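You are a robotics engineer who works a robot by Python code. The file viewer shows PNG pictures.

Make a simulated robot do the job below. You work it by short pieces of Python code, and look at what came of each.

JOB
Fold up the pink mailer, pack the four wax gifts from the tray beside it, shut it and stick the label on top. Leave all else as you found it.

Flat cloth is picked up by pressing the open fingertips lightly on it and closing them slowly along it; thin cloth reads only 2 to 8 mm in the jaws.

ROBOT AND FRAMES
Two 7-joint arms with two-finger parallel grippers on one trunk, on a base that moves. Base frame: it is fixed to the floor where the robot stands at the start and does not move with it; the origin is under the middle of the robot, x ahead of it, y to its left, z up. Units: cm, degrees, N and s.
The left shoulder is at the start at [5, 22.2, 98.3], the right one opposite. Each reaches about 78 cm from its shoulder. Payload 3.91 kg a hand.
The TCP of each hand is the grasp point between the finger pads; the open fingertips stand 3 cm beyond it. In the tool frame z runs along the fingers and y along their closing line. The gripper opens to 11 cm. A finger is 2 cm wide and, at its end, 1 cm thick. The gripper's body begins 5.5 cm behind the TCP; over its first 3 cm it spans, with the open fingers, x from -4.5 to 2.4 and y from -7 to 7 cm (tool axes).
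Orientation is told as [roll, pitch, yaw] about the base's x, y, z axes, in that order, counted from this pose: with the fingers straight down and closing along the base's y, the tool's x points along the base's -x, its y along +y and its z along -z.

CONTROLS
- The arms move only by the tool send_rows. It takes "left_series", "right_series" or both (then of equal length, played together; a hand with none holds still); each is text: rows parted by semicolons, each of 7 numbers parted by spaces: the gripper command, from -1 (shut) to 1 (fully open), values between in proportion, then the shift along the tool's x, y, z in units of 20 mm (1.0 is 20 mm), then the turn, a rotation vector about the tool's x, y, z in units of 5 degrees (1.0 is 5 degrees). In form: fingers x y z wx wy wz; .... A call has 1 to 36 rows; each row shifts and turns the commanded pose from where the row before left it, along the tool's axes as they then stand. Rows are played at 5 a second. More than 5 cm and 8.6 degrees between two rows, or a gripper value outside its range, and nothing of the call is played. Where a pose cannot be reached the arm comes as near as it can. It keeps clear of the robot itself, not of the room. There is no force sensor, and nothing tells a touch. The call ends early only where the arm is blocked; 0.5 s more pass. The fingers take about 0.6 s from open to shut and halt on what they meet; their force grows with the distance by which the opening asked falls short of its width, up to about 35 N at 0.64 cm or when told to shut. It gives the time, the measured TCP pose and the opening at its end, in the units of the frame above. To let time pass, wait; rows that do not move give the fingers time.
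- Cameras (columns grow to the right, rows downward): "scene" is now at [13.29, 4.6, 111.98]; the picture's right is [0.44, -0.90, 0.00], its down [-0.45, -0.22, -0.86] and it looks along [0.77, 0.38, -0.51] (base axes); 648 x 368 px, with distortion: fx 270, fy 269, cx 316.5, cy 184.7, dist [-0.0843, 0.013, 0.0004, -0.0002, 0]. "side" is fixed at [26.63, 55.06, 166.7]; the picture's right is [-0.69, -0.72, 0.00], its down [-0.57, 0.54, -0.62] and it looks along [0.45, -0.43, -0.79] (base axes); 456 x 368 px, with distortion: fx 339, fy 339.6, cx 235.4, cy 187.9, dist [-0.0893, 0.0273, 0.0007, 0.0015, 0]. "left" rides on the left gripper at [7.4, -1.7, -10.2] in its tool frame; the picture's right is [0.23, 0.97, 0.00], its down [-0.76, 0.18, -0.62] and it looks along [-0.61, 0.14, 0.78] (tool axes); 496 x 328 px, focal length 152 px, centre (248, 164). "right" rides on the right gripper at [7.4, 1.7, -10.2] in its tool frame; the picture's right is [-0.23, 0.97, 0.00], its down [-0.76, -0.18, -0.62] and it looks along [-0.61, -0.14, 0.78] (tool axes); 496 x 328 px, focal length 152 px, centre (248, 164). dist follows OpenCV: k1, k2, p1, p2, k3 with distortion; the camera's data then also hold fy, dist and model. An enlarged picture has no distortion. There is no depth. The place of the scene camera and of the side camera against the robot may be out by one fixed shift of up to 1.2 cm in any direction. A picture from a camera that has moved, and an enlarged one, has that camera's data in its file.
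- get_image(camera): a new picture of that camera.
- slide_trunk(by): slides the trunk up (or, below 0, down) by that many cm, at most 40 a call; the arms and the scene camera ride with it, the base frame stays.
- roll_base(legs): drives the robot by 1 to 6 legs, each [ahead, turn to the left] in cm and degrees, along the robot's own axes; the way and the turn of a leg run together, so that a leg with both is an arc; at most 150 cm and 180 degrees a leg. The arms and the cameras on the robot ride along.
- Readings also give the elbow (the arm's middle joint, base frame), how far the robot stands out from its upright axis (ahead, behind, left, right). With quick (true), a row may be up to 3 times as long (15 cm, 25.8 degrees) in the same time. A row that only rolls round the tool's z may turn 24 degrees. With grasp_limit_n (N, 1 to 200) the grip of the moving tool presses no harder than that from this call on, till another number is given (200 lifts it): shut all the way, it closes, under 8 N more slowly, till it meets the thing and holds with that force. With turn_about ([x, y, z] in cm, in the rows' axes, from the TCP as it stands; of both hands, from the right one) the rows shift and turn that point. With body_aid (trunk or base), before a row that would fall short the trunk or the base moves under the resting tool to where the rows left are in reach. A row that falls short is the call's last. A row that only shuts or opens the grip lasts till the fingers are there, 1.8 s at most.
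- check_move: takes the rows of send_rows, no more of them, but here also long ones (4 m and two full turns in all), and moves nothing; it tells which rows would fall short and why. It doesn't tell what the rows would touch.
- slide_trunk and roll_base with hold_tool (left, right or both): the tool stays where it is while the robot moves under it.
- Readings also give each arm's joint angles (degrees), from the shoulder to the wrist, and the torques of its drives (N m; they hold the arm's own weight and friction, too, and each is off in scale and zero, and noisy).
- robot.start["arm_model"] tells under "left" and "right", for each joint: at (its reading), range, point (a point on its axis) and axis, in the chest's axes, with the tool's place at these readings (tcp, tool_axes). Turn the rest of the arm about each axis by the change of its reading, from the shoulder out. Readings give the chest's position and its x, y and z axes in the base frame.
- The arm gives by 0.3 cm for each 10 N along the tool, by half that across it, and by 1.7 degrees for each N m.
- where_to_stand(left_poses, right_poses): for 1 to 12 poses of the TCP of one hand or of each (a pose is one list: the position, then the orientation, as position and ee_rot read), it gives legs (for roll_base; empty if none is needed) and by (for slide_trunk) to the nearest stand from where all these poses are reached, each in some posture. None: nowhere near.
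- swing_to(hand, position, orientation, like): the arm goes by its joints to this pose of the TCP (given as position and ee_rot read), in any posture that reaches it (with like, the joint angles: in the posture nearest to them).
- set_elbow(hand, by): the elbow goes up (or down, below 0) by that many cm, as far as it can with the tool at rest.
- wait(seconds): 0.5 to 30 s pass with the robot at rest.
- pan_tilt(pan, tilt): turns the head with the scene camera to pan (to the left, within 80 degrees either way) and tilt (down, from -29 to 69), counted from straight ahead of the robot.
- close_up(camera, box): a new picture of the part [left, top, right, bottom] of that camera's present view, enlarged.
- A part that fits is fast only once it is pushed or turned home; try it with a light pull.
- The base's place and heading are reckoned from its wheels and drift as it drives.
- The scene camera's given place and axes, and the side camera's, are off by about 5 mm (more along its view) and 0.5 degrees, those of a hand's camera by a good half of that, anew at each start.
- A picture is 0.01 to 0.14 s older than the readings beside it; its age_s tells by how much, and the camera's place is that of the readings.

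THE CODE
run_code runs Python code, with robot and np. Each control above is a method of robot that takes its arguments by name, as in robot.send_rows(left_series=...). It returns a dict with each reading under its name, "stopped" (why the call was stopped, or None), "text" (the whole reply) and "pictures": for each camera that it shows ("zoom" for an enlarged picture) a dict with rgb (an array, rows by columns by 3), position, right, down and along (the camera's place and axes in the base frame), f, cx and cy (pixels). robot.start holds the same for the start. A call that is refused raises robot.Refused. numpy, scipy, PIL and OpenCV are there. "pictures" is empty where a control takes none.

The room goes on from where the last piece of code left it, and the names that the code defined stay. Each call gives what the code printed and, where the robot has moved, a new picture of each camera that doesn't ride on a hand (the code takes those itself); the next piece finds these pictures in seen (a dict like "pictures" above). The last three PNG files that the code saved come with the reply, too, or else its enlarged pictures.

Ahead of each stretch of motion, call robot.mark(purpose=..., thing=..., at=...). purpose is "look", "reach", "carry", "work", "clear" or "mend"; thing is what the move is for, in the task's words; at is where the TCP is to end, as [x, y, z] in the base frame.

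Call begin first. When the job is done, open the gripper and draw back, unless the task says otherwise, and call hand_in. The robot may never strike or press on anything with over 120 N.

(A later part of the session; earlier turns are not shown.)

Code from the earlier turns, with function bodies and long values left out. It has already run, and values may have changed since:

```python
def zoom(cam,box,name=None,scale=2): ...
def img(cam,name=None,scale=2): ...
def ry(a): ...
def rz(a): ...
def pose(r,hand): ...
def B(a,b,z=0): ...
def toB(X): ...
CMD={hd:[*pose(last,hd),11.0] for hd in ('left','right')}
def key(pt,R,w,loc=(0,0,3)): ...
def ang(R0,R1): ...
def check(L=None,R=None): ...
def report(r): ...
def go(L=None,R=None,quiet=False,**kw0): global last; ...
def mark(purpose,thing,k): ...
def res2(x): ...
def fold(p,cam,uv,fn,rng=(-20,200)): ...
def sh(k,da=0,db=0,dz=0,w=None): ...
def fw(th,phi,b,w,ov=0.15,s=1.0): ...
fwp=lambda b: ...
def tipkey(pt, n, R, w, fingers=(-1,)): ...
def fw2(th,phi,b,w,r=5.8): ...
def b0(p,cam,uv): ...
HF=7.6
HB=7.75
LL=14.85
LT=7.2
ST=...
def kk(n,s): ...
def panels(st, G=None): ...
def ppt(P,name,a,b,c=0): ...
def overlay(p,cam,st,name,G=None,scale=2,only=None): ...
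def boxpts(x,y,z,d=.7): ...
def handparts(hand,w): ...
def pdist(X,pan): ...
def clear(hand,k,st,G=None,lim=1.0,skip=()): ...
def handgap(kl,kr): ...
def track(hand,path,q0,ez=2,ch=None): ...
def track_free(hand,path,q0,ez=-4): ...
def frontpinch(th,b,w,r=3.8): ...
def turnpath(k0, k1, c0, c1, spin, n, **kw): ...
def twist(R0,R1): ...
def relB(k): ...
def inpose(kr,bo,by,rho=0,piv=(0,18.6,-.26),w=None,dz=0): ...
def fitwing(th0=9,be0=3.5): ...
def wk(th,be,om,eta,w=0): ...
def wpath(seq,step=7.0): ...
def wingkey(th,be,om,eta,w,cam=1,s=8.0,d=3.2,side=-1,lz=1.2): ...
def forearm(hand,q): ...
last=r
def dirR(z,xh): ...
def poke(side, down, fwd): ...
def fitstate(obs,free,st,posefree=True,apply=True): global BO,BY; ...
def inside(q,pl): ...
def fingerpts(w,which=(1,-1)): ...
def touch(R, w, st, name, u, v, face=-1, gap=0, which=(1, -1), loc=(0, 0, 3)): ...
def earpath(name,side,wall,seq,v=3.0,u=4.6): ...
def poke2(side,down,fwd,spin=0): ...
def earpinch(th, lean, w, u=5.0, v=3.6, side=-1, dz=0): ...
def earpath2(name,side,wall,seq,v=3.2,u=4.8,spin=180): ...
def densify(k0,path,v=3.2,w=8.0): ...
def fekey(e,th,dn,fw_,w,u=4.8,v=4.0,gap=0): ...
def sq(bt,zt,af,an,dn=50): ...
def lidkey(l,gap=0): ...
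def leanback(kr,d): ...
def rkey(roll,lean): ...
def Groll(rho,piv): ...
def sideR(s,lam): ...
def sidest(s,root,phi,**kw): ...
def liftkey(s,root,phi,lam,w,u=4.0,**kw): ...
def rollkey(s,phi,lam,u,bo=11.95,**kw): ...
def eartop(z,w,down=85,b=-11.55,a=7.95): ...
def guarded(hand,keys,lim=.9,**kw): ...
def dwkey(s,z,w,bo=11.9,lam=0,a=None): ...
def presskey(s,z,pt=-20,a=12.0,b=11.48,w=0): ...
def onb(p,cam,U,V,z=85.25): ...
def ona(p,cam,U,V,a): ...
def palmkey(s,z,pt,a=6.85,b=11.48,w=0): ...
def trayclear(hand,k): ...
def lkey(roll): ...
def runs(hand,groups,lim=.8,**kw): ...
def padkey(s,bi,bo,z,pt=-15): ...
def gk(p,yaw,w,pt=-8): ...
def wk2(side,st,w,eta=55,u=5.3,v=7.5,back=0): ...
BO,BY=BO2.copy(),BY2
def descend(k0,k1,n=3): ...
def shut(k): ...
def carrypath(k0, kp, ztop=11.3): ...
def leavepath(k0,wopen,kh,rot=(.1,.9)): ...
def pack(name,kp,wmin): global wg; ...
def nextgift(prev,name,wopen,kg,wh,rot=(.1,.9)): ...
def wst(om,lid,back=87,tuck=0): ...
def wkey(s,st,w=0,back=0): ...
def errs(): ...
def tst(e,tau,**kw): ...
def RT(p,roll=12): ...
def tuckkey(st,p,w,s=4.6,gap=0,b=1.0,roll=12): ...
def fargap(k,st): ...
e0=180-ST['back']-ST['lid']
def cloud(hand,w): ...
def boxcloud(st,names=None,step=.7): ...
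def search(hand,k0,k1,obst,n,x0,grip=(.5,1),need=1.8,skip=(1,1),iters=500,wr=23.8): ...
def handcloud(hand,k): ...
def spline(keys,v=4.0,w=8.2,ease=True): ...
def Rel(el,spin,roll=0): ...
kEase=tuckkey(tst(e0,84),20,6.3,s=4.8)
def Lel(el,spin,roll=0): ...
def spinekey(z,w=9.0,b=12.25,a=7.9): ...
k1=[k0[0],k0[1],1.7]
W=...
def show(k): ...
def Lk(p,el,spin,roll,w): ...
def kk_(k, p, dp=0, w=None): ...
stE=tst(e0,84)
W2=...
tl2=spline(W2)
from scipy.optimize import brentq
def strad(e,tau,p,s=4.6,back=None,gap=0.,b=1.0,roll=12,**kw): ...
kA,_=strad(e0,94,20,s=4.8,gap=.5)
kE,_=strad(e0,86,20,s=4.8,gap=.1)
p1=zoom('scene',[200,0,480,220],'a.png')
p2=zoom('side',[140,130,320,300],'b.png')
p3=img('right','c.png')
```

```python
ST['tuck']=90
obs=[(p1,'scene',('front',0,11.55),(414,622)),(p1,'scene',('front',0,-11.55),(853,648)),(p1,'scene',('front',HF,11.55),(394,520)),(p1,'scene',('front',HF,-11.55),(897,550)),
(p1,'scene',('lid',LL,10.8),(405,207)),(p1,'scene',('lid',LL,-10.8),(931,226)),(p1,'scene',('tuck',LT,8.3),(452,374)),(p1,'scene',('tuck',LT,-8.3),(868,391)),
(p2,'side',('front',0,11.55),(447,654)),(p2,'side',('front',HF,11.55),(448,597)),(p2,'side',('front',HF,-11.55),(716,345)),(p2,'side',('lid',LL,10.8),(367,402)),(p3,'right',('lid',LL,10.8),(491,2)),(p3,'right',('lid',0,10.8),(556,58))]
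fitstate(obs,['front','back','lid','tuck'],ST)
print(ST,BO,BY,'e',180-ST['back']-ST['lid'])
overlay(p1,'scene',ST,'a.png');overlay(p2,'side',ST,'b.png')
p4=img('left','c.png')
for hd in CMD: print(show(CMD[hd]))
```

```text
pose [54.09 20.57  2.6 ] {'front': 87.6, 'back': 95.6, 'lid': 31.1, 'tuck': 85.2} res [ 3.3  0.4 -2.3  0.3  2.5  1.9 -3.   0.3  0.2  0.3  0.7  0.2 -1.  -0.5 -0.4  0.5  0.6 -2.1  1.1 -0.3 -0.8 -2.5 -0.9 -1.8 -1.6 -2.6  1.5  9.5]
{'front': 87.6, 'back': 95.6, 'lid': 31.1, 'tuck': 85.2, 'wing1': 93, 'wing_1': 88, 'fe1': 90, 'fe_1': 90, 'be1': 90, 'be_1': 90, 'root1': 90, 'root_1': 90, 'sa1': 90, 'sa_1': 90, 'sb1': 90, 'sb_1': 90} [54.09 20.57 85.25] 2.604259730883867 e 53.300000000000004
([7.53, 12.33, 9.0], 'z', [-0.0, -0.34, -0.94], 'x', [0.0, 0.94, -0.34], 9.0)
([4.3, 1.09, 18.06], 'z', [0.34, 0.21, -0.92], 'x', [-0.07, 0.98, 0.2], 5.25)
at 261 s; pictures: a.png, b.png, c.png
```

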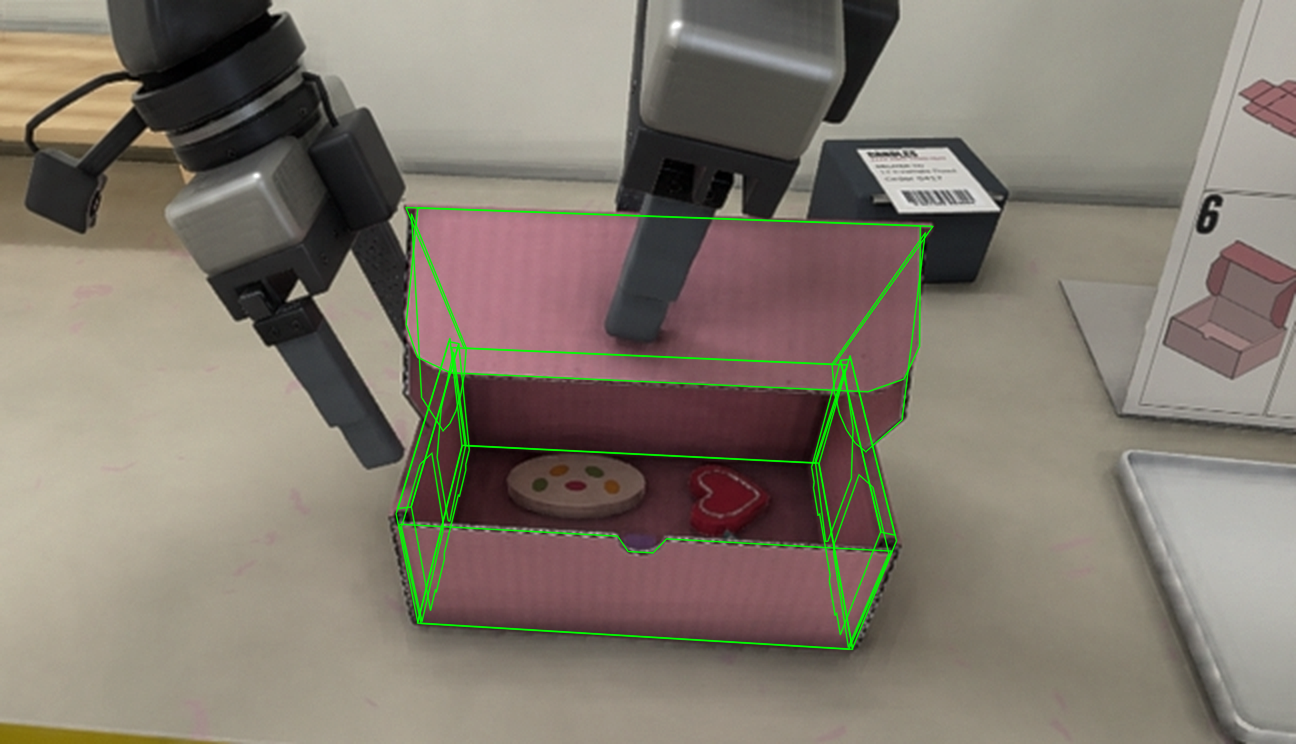

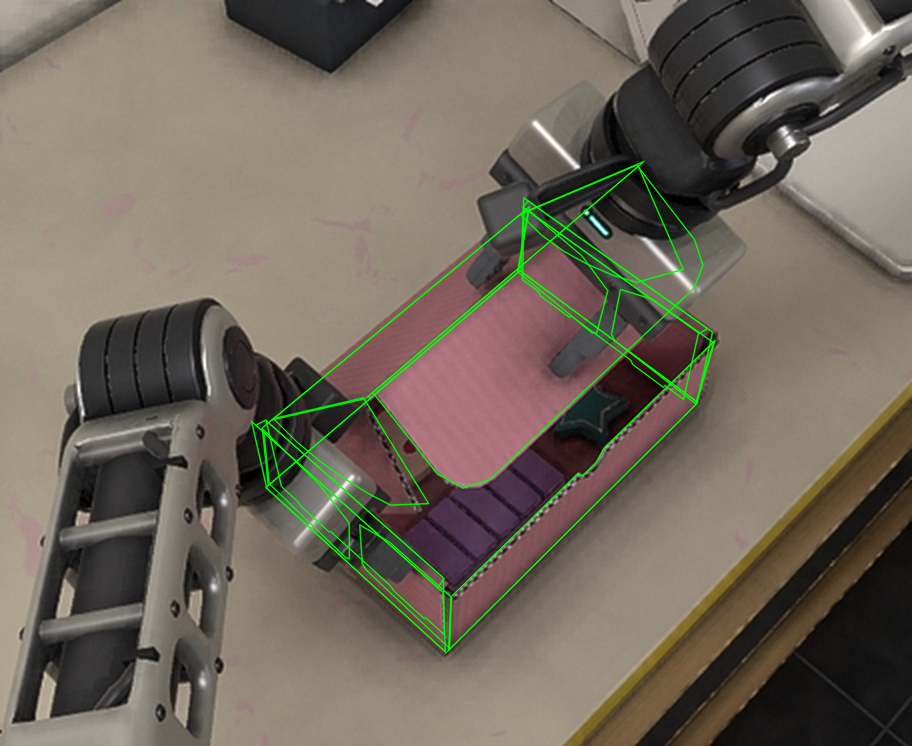

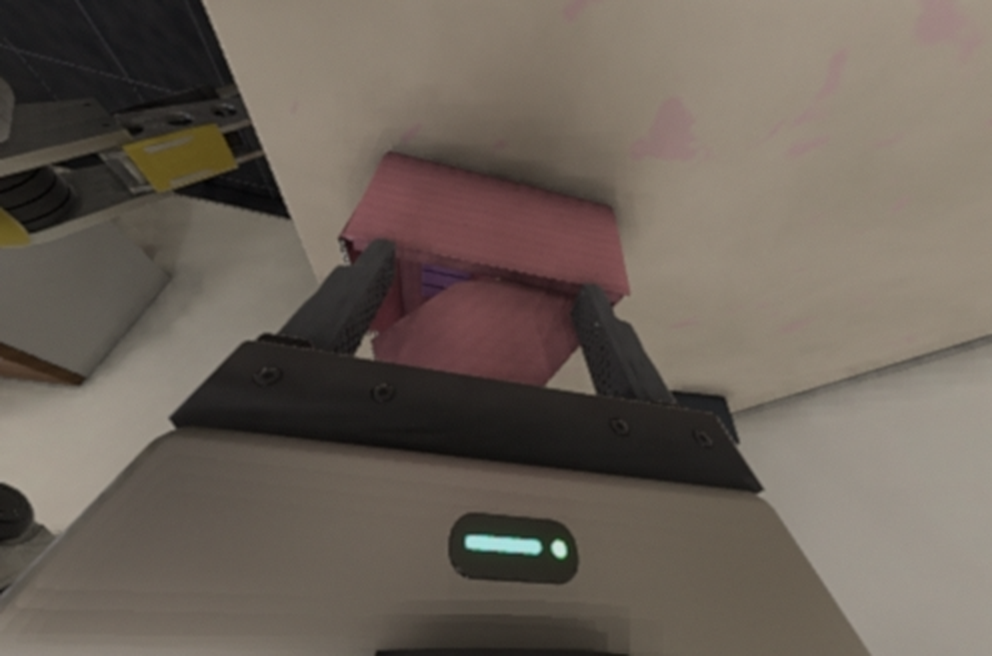

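```python
pa=zoom('left',[160,70,330,190],'a.png');pb=zoom('scene',[270,90,340,160],'b.png');pc=zoom('scene',[365,90,435,170],'c.png')
```

```text
at 261 s; pictures: a.png, b.png, c.png
```

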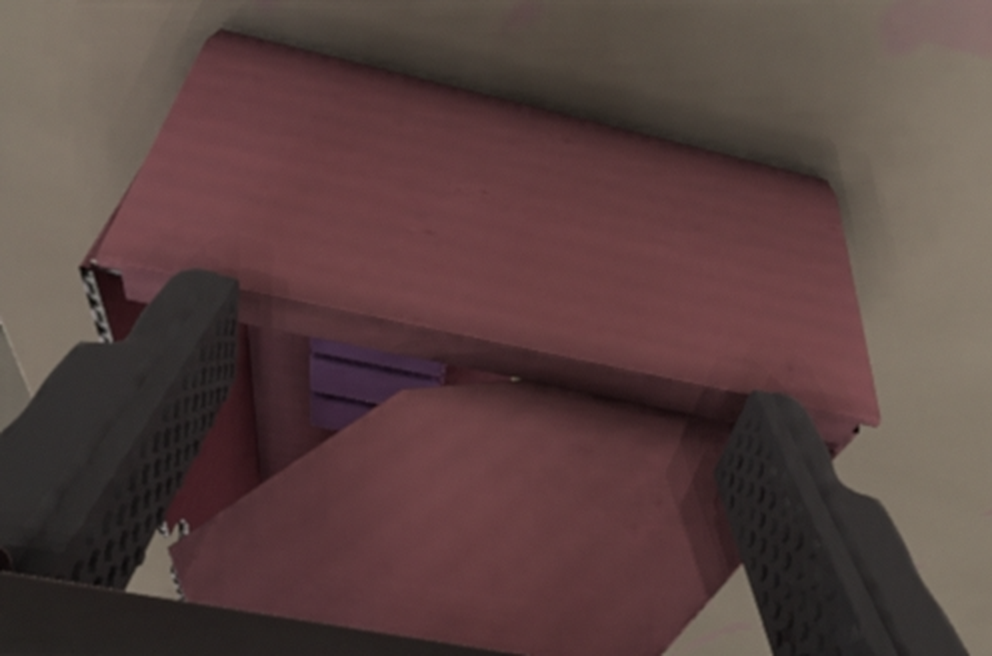

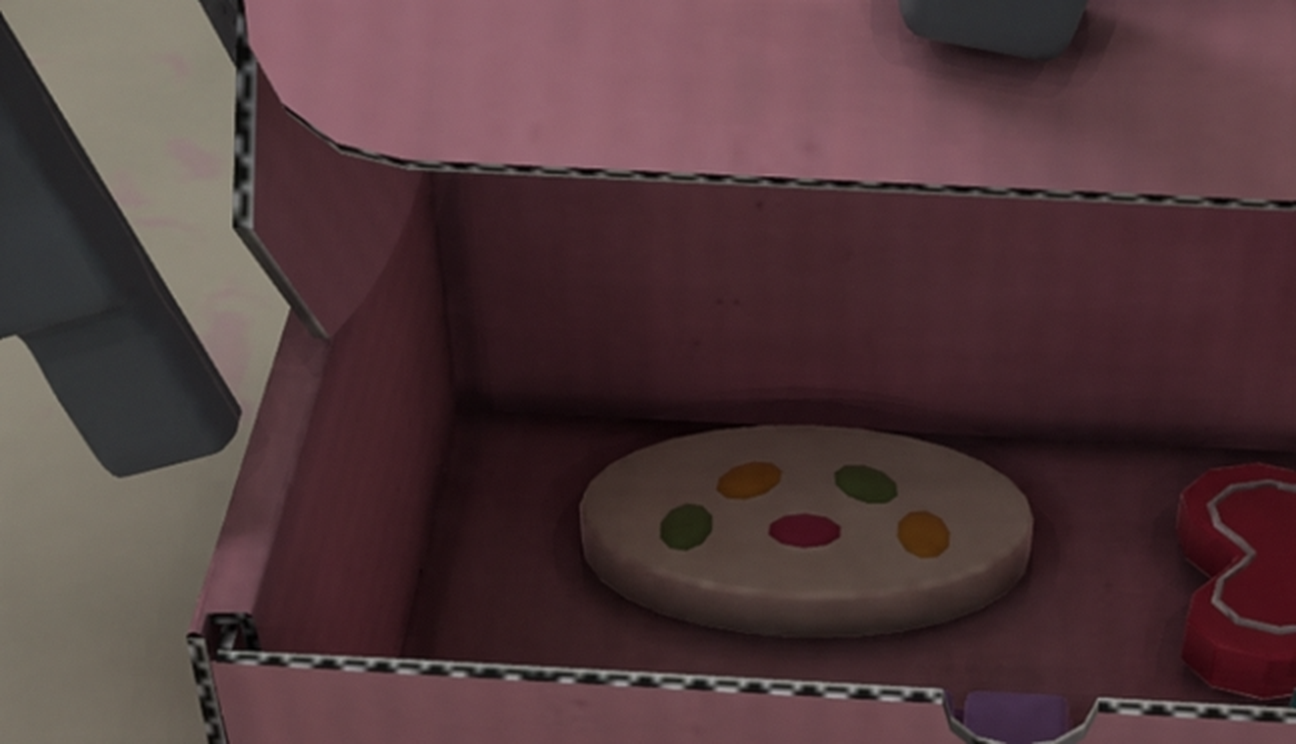

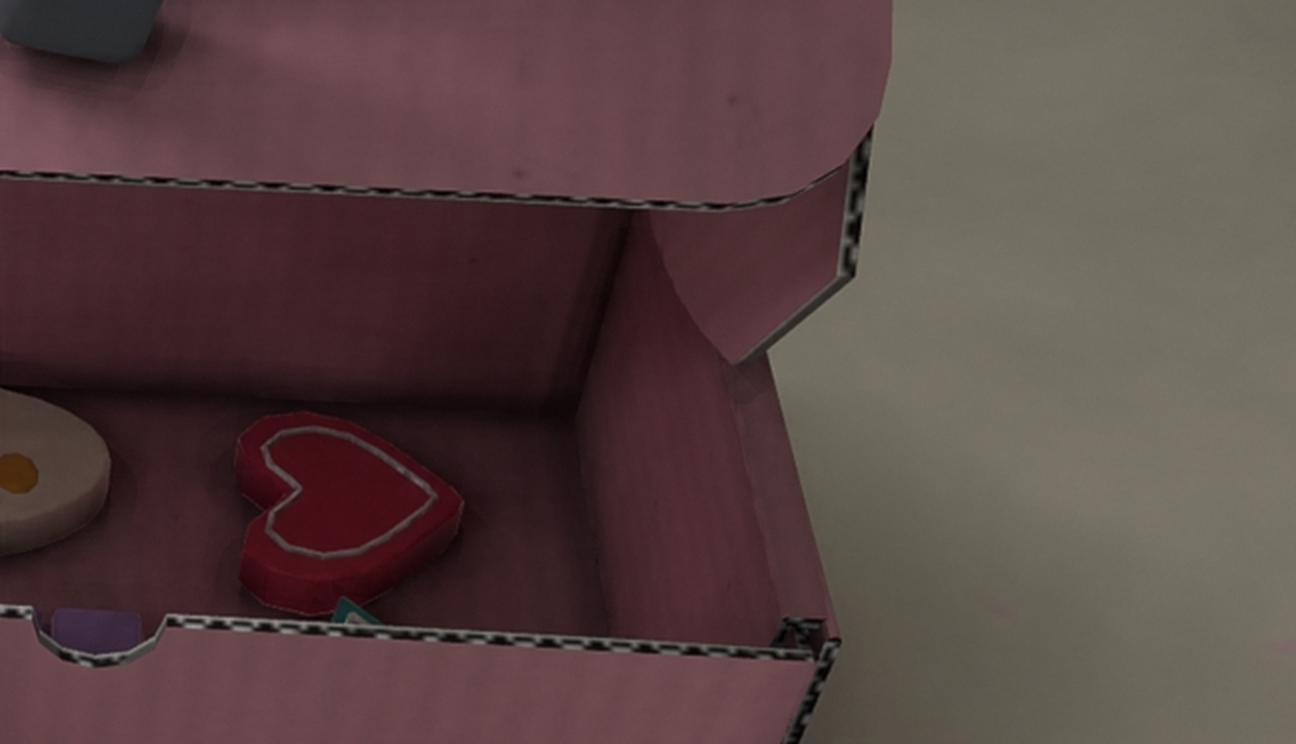

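```python
ST['wing1']=87
P_,R_=pose(last,'right');kact=[P_,R_,last['right_opening']]
Pn=panels(ST);o_,u,v,n,_=Pn['tuck'];tn=toB(P_+R_@[0,-kact[2]/2,3]);print('near',tn.round(2),'s',round((tn-o_)@u,2),'h',round((tn-o_)@n,2),'fargap',fargap(kact,ST))
plan=[(94,48,90,21),(91,42,95,24),(89,36,99,27),(87,31,101,30),(87,26,101,33),(88,22,100,36)]
KS=[]
for bk,e,tau,p in plan:
    k,st=strad(e,tau,p,s=4.6,back=bk,gap=.15);P=panels(st);KS.append(k)
    tipn=toB(k[0]+k[1]@[0,-k[2]/2,3]);tipf=toB(k[0]+k[1]@[0,k[2]/2,3]);o_,u,v,n,_=P['lid']
    print(bk,e,tau,p,'w',round(k[2],2),'near',tipn.round(2),'far',tipf.round(2),'fc',round(LL-(tipf-o_)@u,2),'tucktip',ppt(P,'tuck',LT,0).round(2),clear('right',k,st,lim=.6,skip=('lid','tuck')),handgap(spinekey(7.6,b=12.2),k))
r=check(R=KS)
print('front top',ppt(Pn,'front',HF,5))
```

```text
near [ 2.08  1.13 17.2 ] s 4.59 h -0.16 fargap 0.32
94 48 90 21 w 5.3 near [ 1.59  1.   15.8 ] far [ 6.54  1.   17.7 ] fc 1.58 tucktip [-0.13  0.   13.82] [] 8.0
91 42 95 24 w 5.45 near [ 1.51  1.   14.07] far [ 6.49  1.   16.29] fc 2.31 tucktip [ 0.2   0.   11.81] [] 7.9
89 36 99 27 w 5.55 near [ 1.47  1.   12.38] far [ 6.41  1.   14.9 ] fc 2.94 tucktip [0.55 0.   9.93] [] 7.7
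87 31 101 30 w 5.65 near [ 1.53  1.   11.03] far [ 6.42  1.   13.86] fc 3.33 tucktip [0.91 0.   8.49] [] 7.6
87 26 101 33 w 5.75 near [1.29 1.   9.75] far [ 6.12  1.   12.88] fc 3.56 tucktip [0.9  0.   7.16] [] 7.5
88 22 100 36 w 5.85 near [0.97 1.   8.74] far [ 5.7   1.   12.18] fc 3.62 tucktip [0.7  0.   6.14] [] 7.4
check: every row is in reach
front top [-0.32  5.    7.46]
at 261 s; pictures: scene, side
```

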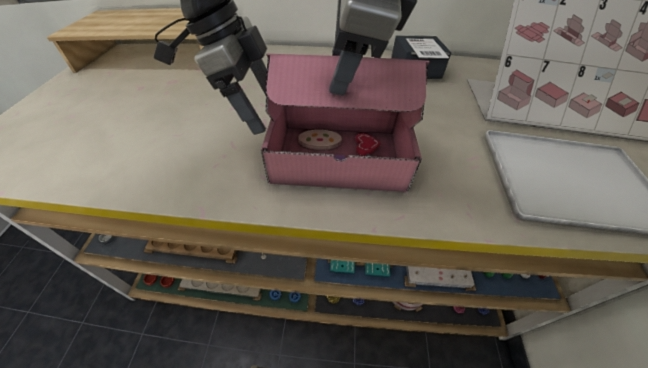

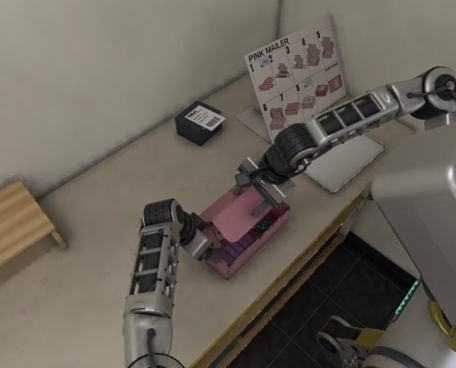

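```python
def strad2(e,tau,w,s=4.6,back=None,gap=.15,b=1.0,roll=12):
    st=tst(e,tau,**({'back':back} if back else {}))
    for p in np.arange(5,70,.5):
        k=tuckkey(st,p,w,s=s,b=b,roll=roll)
        if fargap(k,st)>=gap and (p>5 or True): return k,st,p
KS=[];SS=[]
for bk,e,tau,p in plan:
    k,st,p=strad2(e,tau,5.25,back=bk);P=panels(st);KS.append(k);SS.append(st)
    tipn=toB(k[0]+k[1]@[0,-k[2]/2,3]);tipf=toB(k[0]+k[1]@[0,k[2]/2,3]);o_,u,v,n,_=P['lid']
    print(bk,e,tau,p,'near',tipn.round(2),'far',tipf.round(2),'fc',round(LL-(tipf-o_)@u,2),'tucktip',ppt(P,'tuck',LT,0).round(2),clear('right',k,st,lim=.6,skip=('lid','tuck')),handgap(spinekey(7.6,b=12.2),k))
r=check(R=KS)
```

```text
94 48 90 22.5 near [ 1.59  1.   15.8 ] far [ 6.44  1.   17.81] fc 1.43 tucktip [-0.13  0.   13.82] [] 8.2
91 42 95 29.0 near [ 1.51  1.   14.07] far [ 6.1   1.   16.62] fc 1.79 tucktip [ 0.2   0.   11.81] [] 8.6
89 36 99 34.5 near [ 1.45  1.   12.39] far [ 5.78  1.   15.36] fc 2.16 tucktip [0.55 0.   9.93] [] 9.0
87 31 101 39.0 near [ 1.51  1.   11.04] far [ 5.59  1.   14.34] fc 2.37 tucktip [0.91 0.   8.49] [] 8.5
87 26 101 44.0 near [1.27 1.   9.76] far [ 5.05  1.   13.4 ] fc 2.37 tucktip [0.9  0.   7.16] [] 8.5
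88 22 100 48.0 near [0.94 1.   8.74] far [ 4.46  1.   12.64] fc 2.29 tucktip [0.7  0.   6.14] [] 9.0
check: every row is in reach
at 261 s; pictures: scene, side
```

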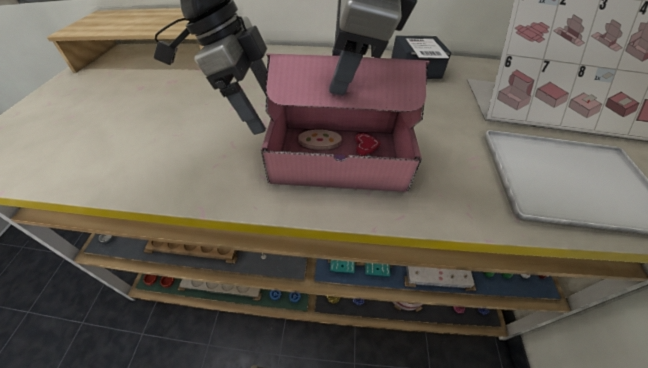

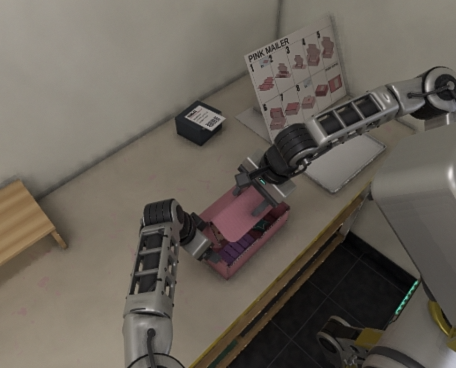

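```python
kS=spinekey(6.8,b=12.2)
mark('work','left wall of the mailer (hold it down)',kS)
go(L=[spinekey(7.6,b=12.2),kS])
mark('work','mailer lid (shut it, tuck inside the front wall)',KS[3])
ok=runs('right',[KS[:2],KS[2:4]],lim=.8)
report(last)
p1=zoom('scene',[200,0,480,220],'a.png');p2=zoom('side',[140,130,320,300],'b.png');p3=img('right','c.png')
```

```text
left tcp [61.25 34.44 95.63] tipB [ 7.79 12.48  7.57] err [-0.12  0.3   0.76] rot [-0.49 -0.21 -0.14] open 8.98 q [ 109   36 -114   84  122  -66  -50]
right tcp [ 57.6   21.23 106.19] tipB [ 4.54  1.11 18.18] err [0.24 0.02 0.12] rot [-0.09  0.2  -0.34] open 5.27 q [ 128   17 -112   96  -69   61  -19]
t 261.8 stopped None chest [10.61, 19.39, 110.65]
[ 3.61  1.06 15.57] err [-0.19  0.07  0.23] open 5.27 5.25
[ 3.59  1.05 12.99] err [0.04 0.06 0.31] open 5.27 5.25
left tcp [61.25 34.45 95.61] tipB [ 7.78 12.47  7.56] err [-0.12  0.31  0.74] rot [-0.8  -0.13 -0.17] open 8.95 q [ 108   36 -114   84  122  -66  -50]
right tcp [ 55.82  21.09 100.53] tipB [ 3.59  1.05 12.99] err [0.04 0.06 0.31] rot [-0.23  0.18 -0.09] open 5.27 q [ 133   14 -124  116 -107   47   17]
t 263.4 stopped None chest [10.61, 19.39, 110.7]
at 263 s; pictures: scene, side, a.png, b.png, c.png
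```

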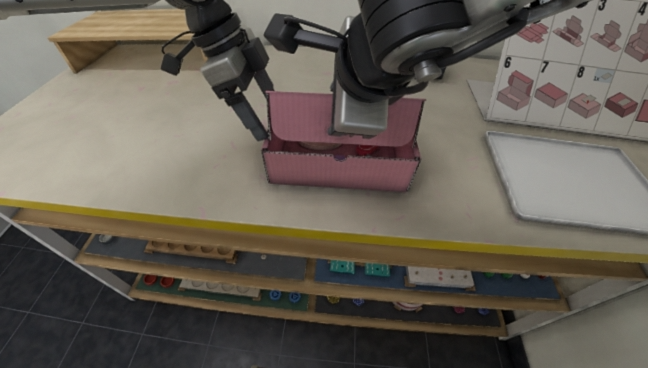

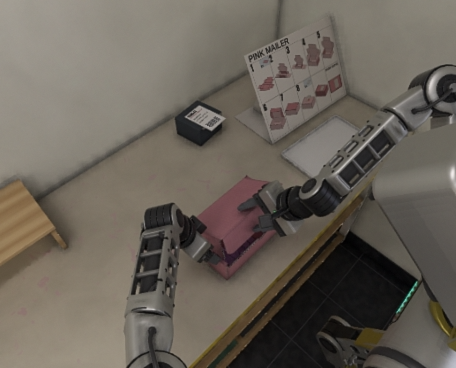

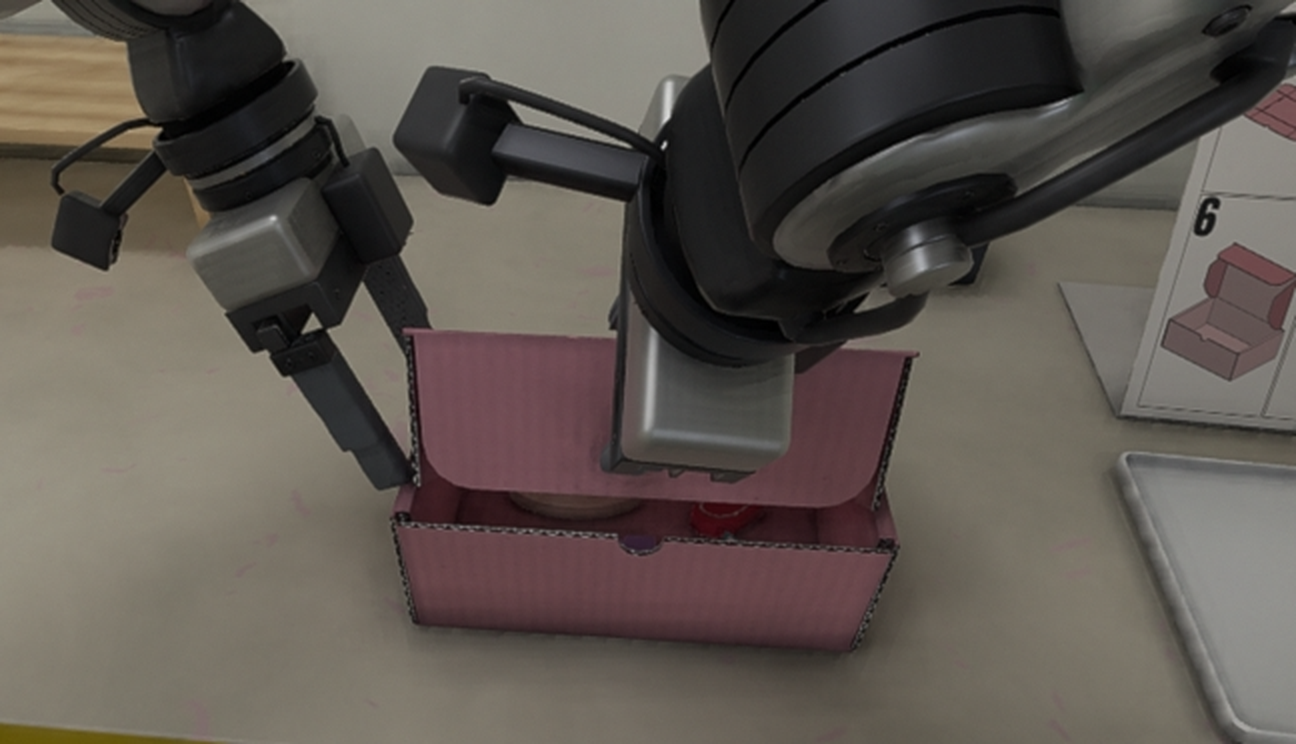

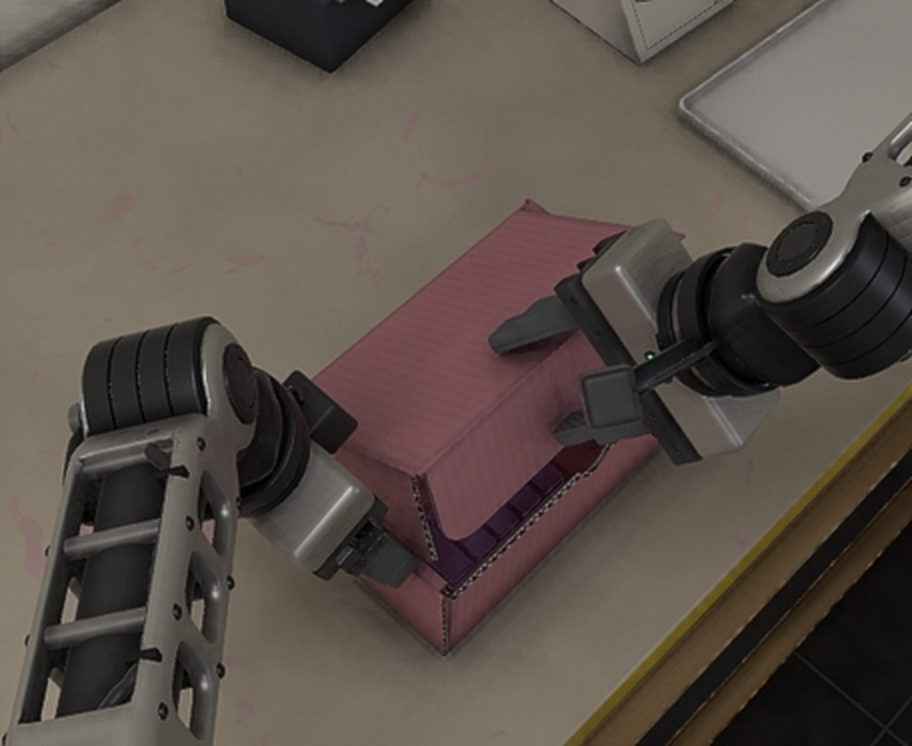

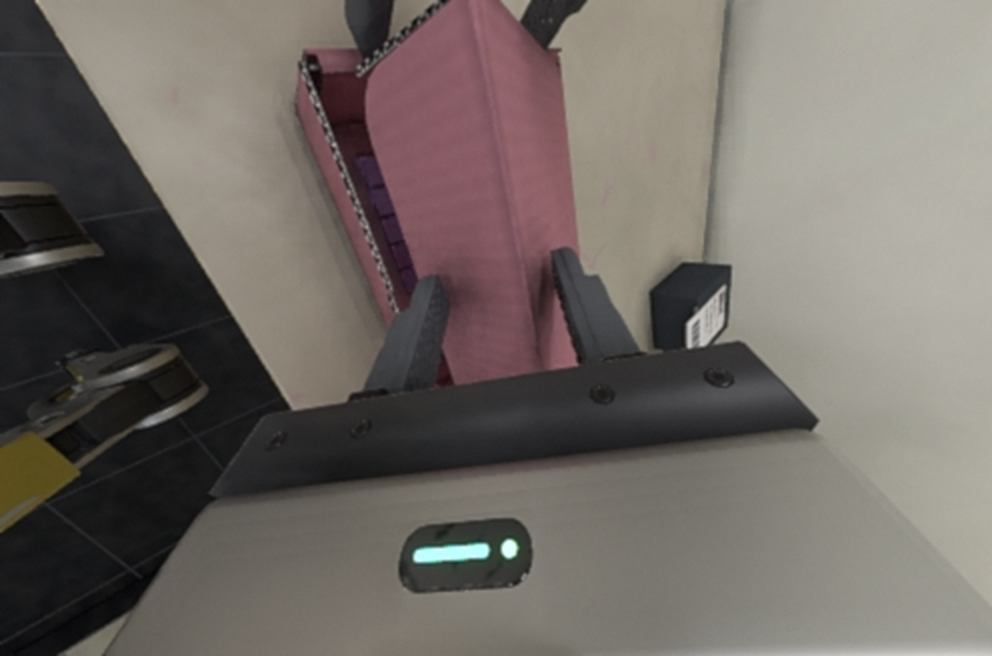

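```python
ST.update(back=90,lid=59,tuck=103)
obs=[(p1,'scene',('front',0,11.55),(417,622)),(p1,'scene',('front',0,-11.55),(850,648)),(p1,'scene',('front',HF,11.55),(399,522)),(p1,'scene',('front',HF,-11.55),(892,550)),
(p1,'scene',('lid',LL,10.8),(403,329)),(p1,'scene',('lid',LL,-10.8),(918,354)),(p1,'scene',('tuck',LT,8.3),(456,488)),(p1,'scene',('tuck',LT,-8.3),(838,506)),
(p2,'side',('front',0,11.55),(447,653)),(p2,'side',('front',HF,11.55),(450,596)),(p2,'side',('lid',LL,10.8),(414,476)),(p2,'side',('lid',LL,-10.8),(684,235)),(p2,'side',('tuck',LT,8.3),(466,538)),(p2,'side',('back',HB,-11.55),(526,206))]
fitstate(obs,['front','back','lid','tuck'],ST)
Pn=panels(ST);print(ST,BO,BY,'e',180-ST['back']-ST['lid'],'tucktip',ppt(Pn,'tuck',LT,0).round(2),'front top',ppt(Pn,'front',HF,5).round(2))
P_,R_=pose(last,'right');kact=[P_,R_,last['right_opening']]
o_,u,v,n,_=Pn['tuck'];tn=toB(P_+R_@[0,-kact[2]/2,3]);print('near',tn.round(2),'s',round((tn-o_)@u,2),'h',round((tn-o_)@n,2),'fargap',fargap(kact,ST))
overlay(p1,'scene',ST,'a.png');overlay(p2,'side',ST,'b.png');overlay(p3,'right',ST,'c.png')
```

```text
pose [54.11 20.62  2.54] {'front': 88.1, 'back': 95.1, 'lid': 50.9, 'tuck': 109.5} res [ 1.7  0.6 -1.7  0.6  0.1  0.8 -1.8  0.3 -0.6  0.9 -0.4 -0.4  5.7 -0.  -7.9  0.4  0.1 -1.6 -0.8 -0.1  0.2 -0.2 -0.7 -0.6  4.2 -3.9  0.8 -0. ]
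{'front': 88.1, 'back': 95.1, 'lid': 50.9, 'tuck': 109.5, 'wing1': 87, 'wing_1': 88, 'fe1': 90, 'fe_1': 90, 'be1': 90, 'be_1': 90, 'root1': 90, 'root_1': 90, 'sa1': 90, 'sa_1': 90, 'sb1': 90, 'sb_1': 90} [54.11 20.62 85.25] 2.541807752753553 e 34.00000000000001 tucktip [0.9  0.   8.92] front top [-0.25  5.    7.47]
near [ 1.51  1.   11.34] s 4.71 h -0.01 fargap 0.41
at 263 s; pictures: a.png, b.png, c.png
```

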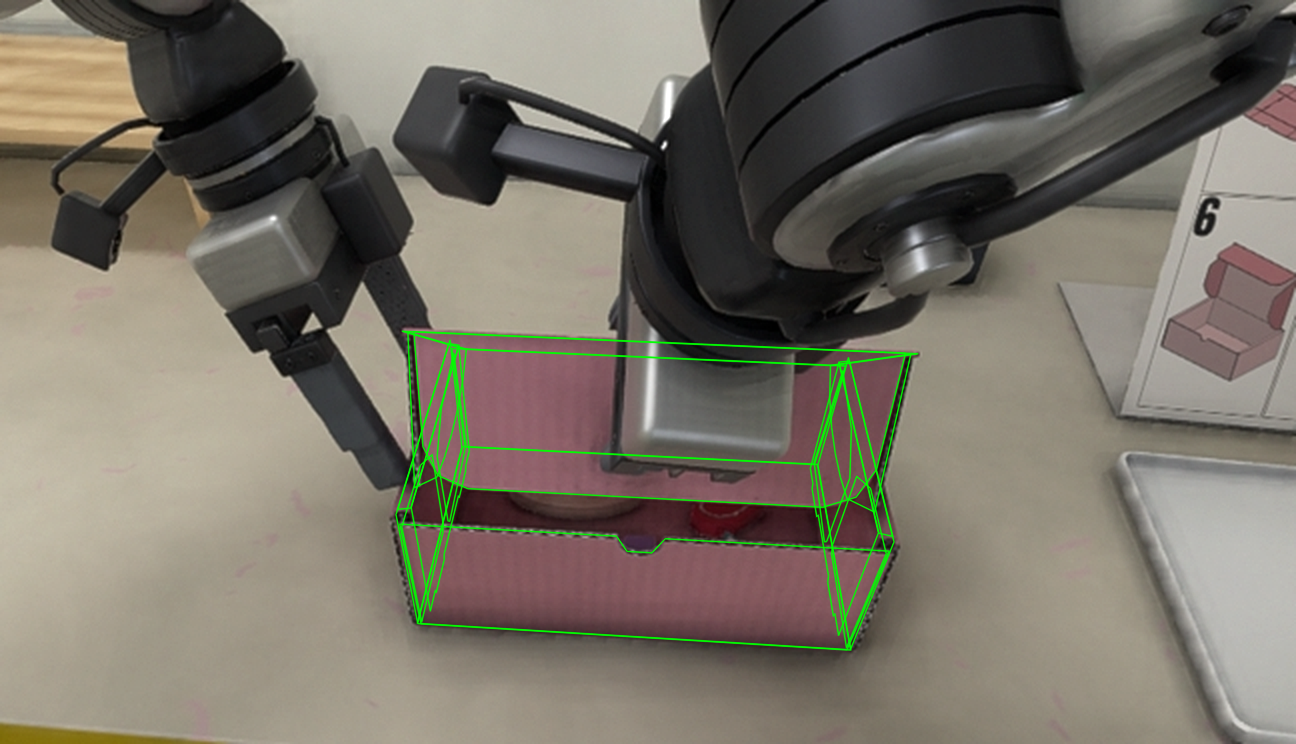

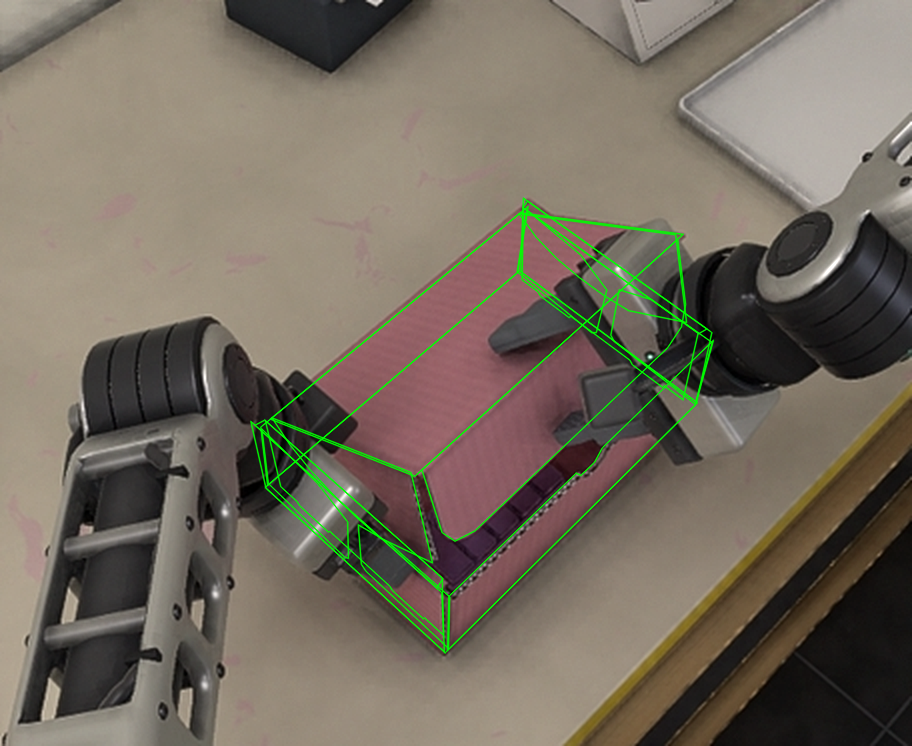

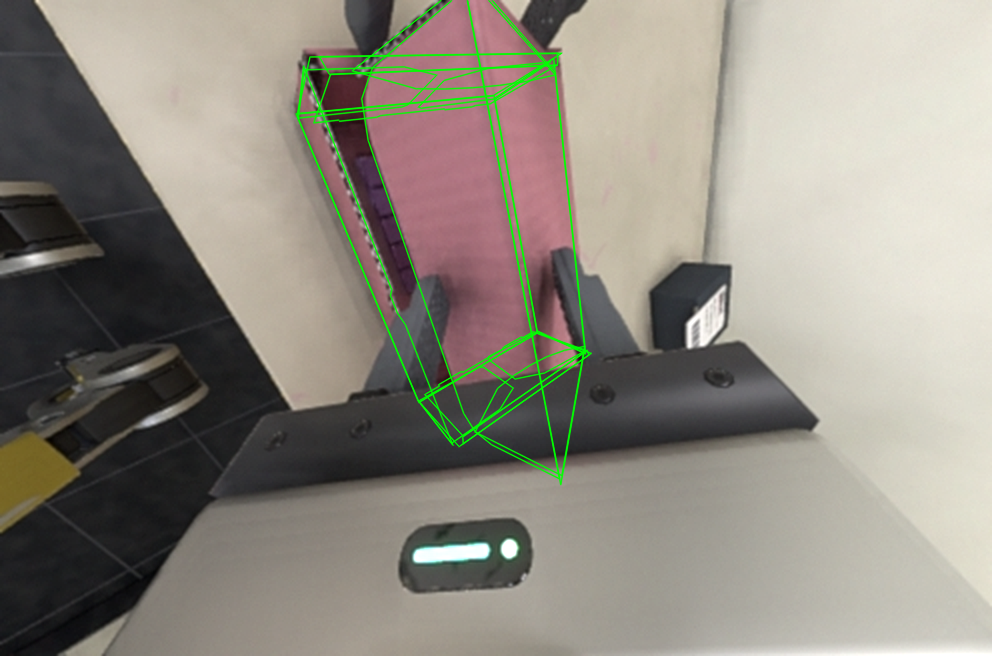

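```python
def taufor(e):
    # tuck tip against the front wall's inside
    def f(t):
        P=panels(tst(e,t));o_,u,v,n,_=P['front'];return (ppt(P,'tuck',LT,0)-o_)@n-.26
    return brentq(f,70,125)
def lidkey(e,p,w=5.25,fc=2.5,b=1.0,roll=12,gap=0):
    st=tst(e,taufor(e));return touch(RT(p,roll),w,st,'lid',LL-fc,b,gap=gap,which=(1,),loc=(0,w/2,3)),st
K2=[]
for e,tau in [(28.5,108),(23.5,104)]:
    k,st,p=strad2(e,tau,5.25,s=4.7,gap=.25);K2.append(k);P=panels(st);tipf=toB(k[0]+k[1]@[0,k[2]/2,3]);o_,u,v,n,_=P['lid']
    print(e,tau,p,'near',toB(k[0]+k[1]@[0,-k[2]/2,3]).round(2),'fc',round(LL-(tipf-o_)@u,2),'tip',ppt(P,'tuck',LT,0).round(2),clear('right',k,st,lim=.8,skip=('lid','tuck')),'tau at wall',round(taufor(e),1))
for e,p,fc in [(22,39,2.3),(19,31,2.3),(14,23,2.3),(8,16,2.4),(3,12,2.5),(0,10,2.5)]:
    k,st=lidkey(e,p,fc=fc);K2.append(k);P=panels(st)
    print(e,p,'near',toB(k[0]+k[1]@[0,-k[2]/2,3]).round(2),'far',toB(k[0]+k[1]@[0,k[2]/2,3]).round(2),'tip',ppt(P,'tuck',LT,0).round(2),clear('right',k,st,lim=.9,skip=('lid',)),handgap(CMD['left'],k))
r=check(R=K2)
```

```text
28.5 108 44.0 near [ 0.81  1.   10.11] fc 2.75 tip [0.65 0.   7.6 ] [] tau at wall 102.7
23.5 104 51.5 near [0.31 1.   8.93] fc 2.19 tip [0.2  0.   6.41] ['f-/front 0.7'] tau at wall 102.7
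22 39 near [-0.62  1.    9.2 ] far [ 3.46  1.   12.5 ] tip [0.06 0.   6.05] ['f-/tuck 0.9'] 9.1
19 31 near [-1.27  1.    9.22] far [ 3.23  1.   11.92] tip [0.08 0.   5.28] [] 8.4
14 23 near [-1.93  1.    8.86] far [ 2.91  1.   10.91] tip [0.12 0.   4.  ] [] 7.6
8 16 near [-2.32  1.    8.19] far [2.73 1.   9.64] tip [0.17 0.   2.46] [] 6.8
3 12 near [-2.44  1.    7.47] far [2.7  1.   8.57] tip [0.22 0.   1.17] [] 6.3
0 10 near [-2.51  1.    7.01] far [2.66 1.   7.92] tip [0.24 0.   0.39] [] 5.8
check: every row is in reach
at 263 s; pictures: scene, side
```

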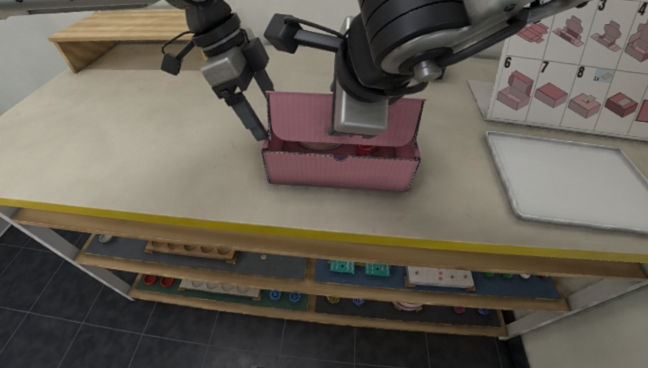

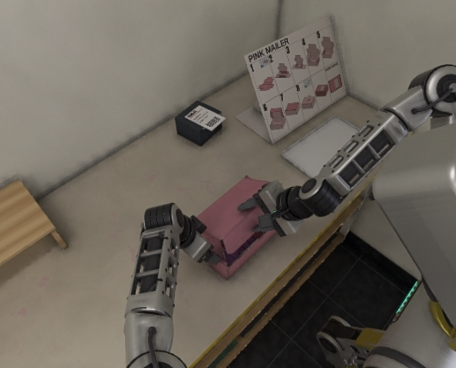

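```python
k=tuckkey(tst(24,105),46,5.25,s=4.7);print(fargap(k,tst(24,105)),clear('right',k,tst(24,105),lim=.9,skip=('lid','tuck')))
K2[1]=k
print([round(ang(a[1],b[1]),1) for a,b in zip([CMD['right']]+K2,K2)])
mark('work','mailer lid (shut it, tuck inside the front wall)',K2[-1])
ok=runs('right',[K2[:2],K2[2:6]],lim=.65)
report(last)
p1=zoom('scene',[200,0,480,220],'a.png');p2=zoom('side',[140,130,320,300],'b.png');p3=img('right','c.png')
```

```text
0.11 ['f-/front 0.9']
[np.float64(5.0), np.float64(2.0), np.float64(7.0), np.float64(8.0), np.float64(8.0), np.float64(7.0), np.float64(4.0), np.float64(2.0)]
[ 2.39  1.1  11.13] err [0.15 0.11 0.21] open 5.36 5.25
[0.37 1.05 9.19] err [0.16 0.05 0.27] open 5.31 5.25
left tcp [61.26 34.44 95.61] tipB [ 7.76 12.42  7.56] err [-0.11  0.3   0.74] rot [-0.8  -0.13 -0.27] open 8.95 q [ 108   36 -113   84  122  -66  -51]
right tcp [53.65 21.03 97.26] tipB [0.37 1.05 9.19] err [0.16 0.05 0.27] rot [-0.02 -0.06 -0.21] open 5.31 q [ 125   16 -121  107  -76   49   -8]
t 265.5 stopped None chest [10.64, 19.39, 110.68]
at 265 s; pictures: scene, side, a.png, b.png, c.png
```

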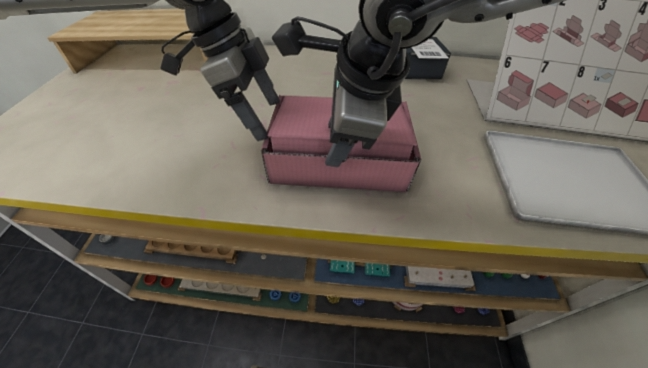

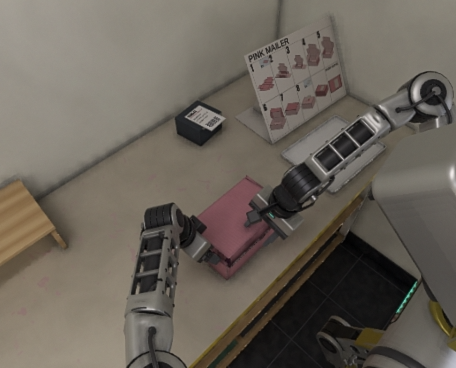

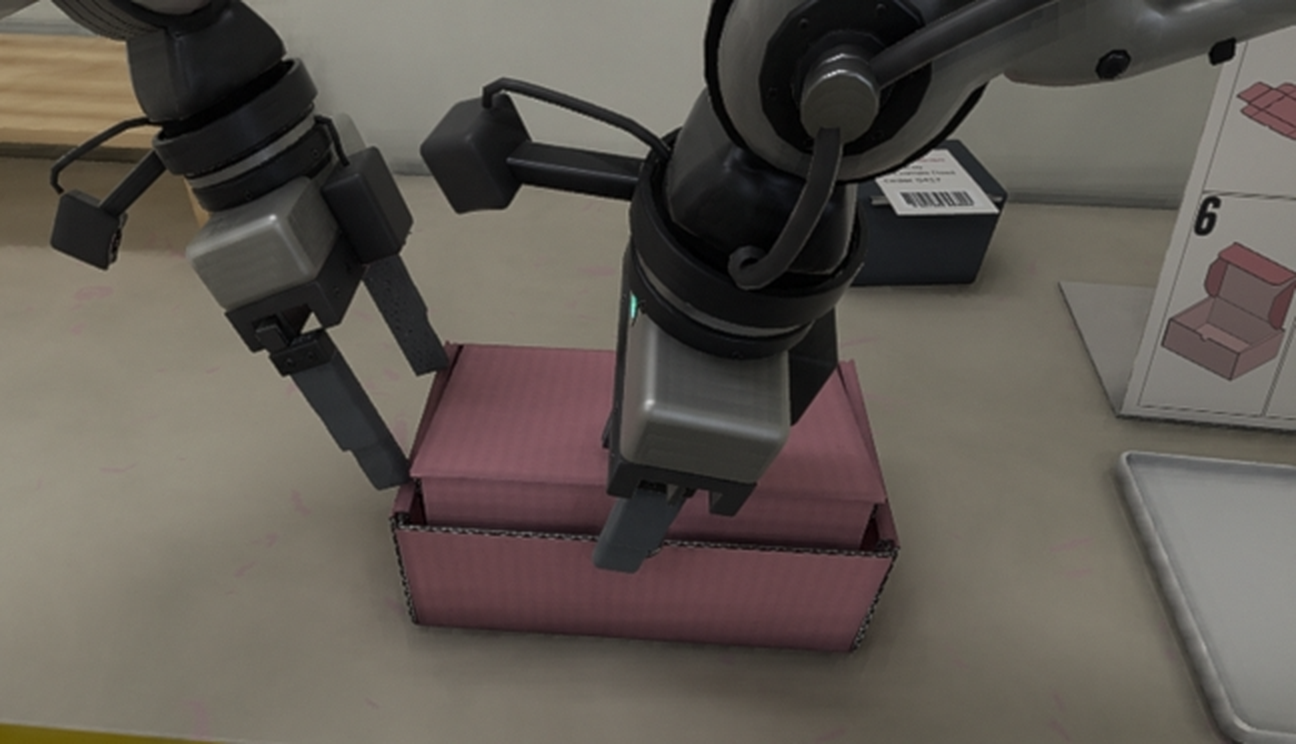

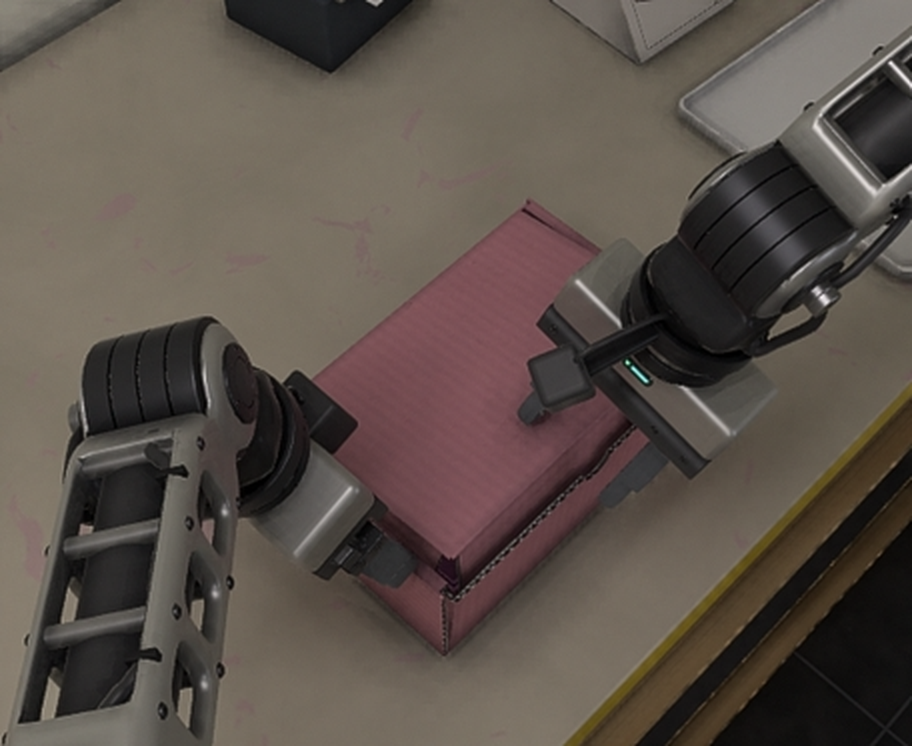

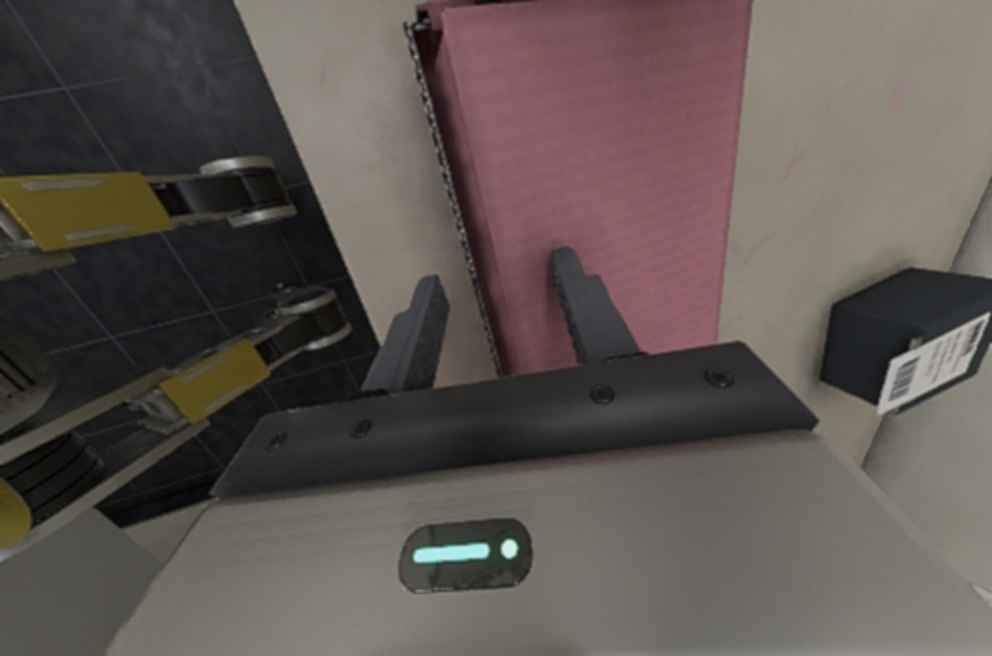

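```python
kP=[K2[7][0]+[0,0,-.7],K2[7][1],K2[7][2]]
mark('work','mailer lid (press it home)',kP)
ok=runs('right',[[K2[6],K2[7],kP]],lim=.9)
report(last)
p1=zoom('scene',[240,70,450,200],'a.png');p2=zoom('side',[170,160,310,290],'b.png');p3=img('right','c.png')
```

```text
[0.22 1.05 7.19] err [0.13 0.06 0.42] open 5.26 5.25
left tcp [61.26 34.44 95.61] tipB [ 7.76 12.42  7.56] err [-0.11  0.3   0.74] rot [-0.79 -0.22 -0.23] open 8.95 q [ 109   36 -113   84  122  -66  -51]
right tcp [53.79 21.04 95.33] tipB [0.22 1.05 7.19] err [0.13 0.06 0.42] rot [-0.19 -0.29 -0.11] open 5.26 q [ 121   15 -121  103  -70   51  -14]
t 266.4 stopped None chest [10.53, 19.38, 110.7]
at 266 s; pictures: scene, side, a.png, b.png, c.png
```

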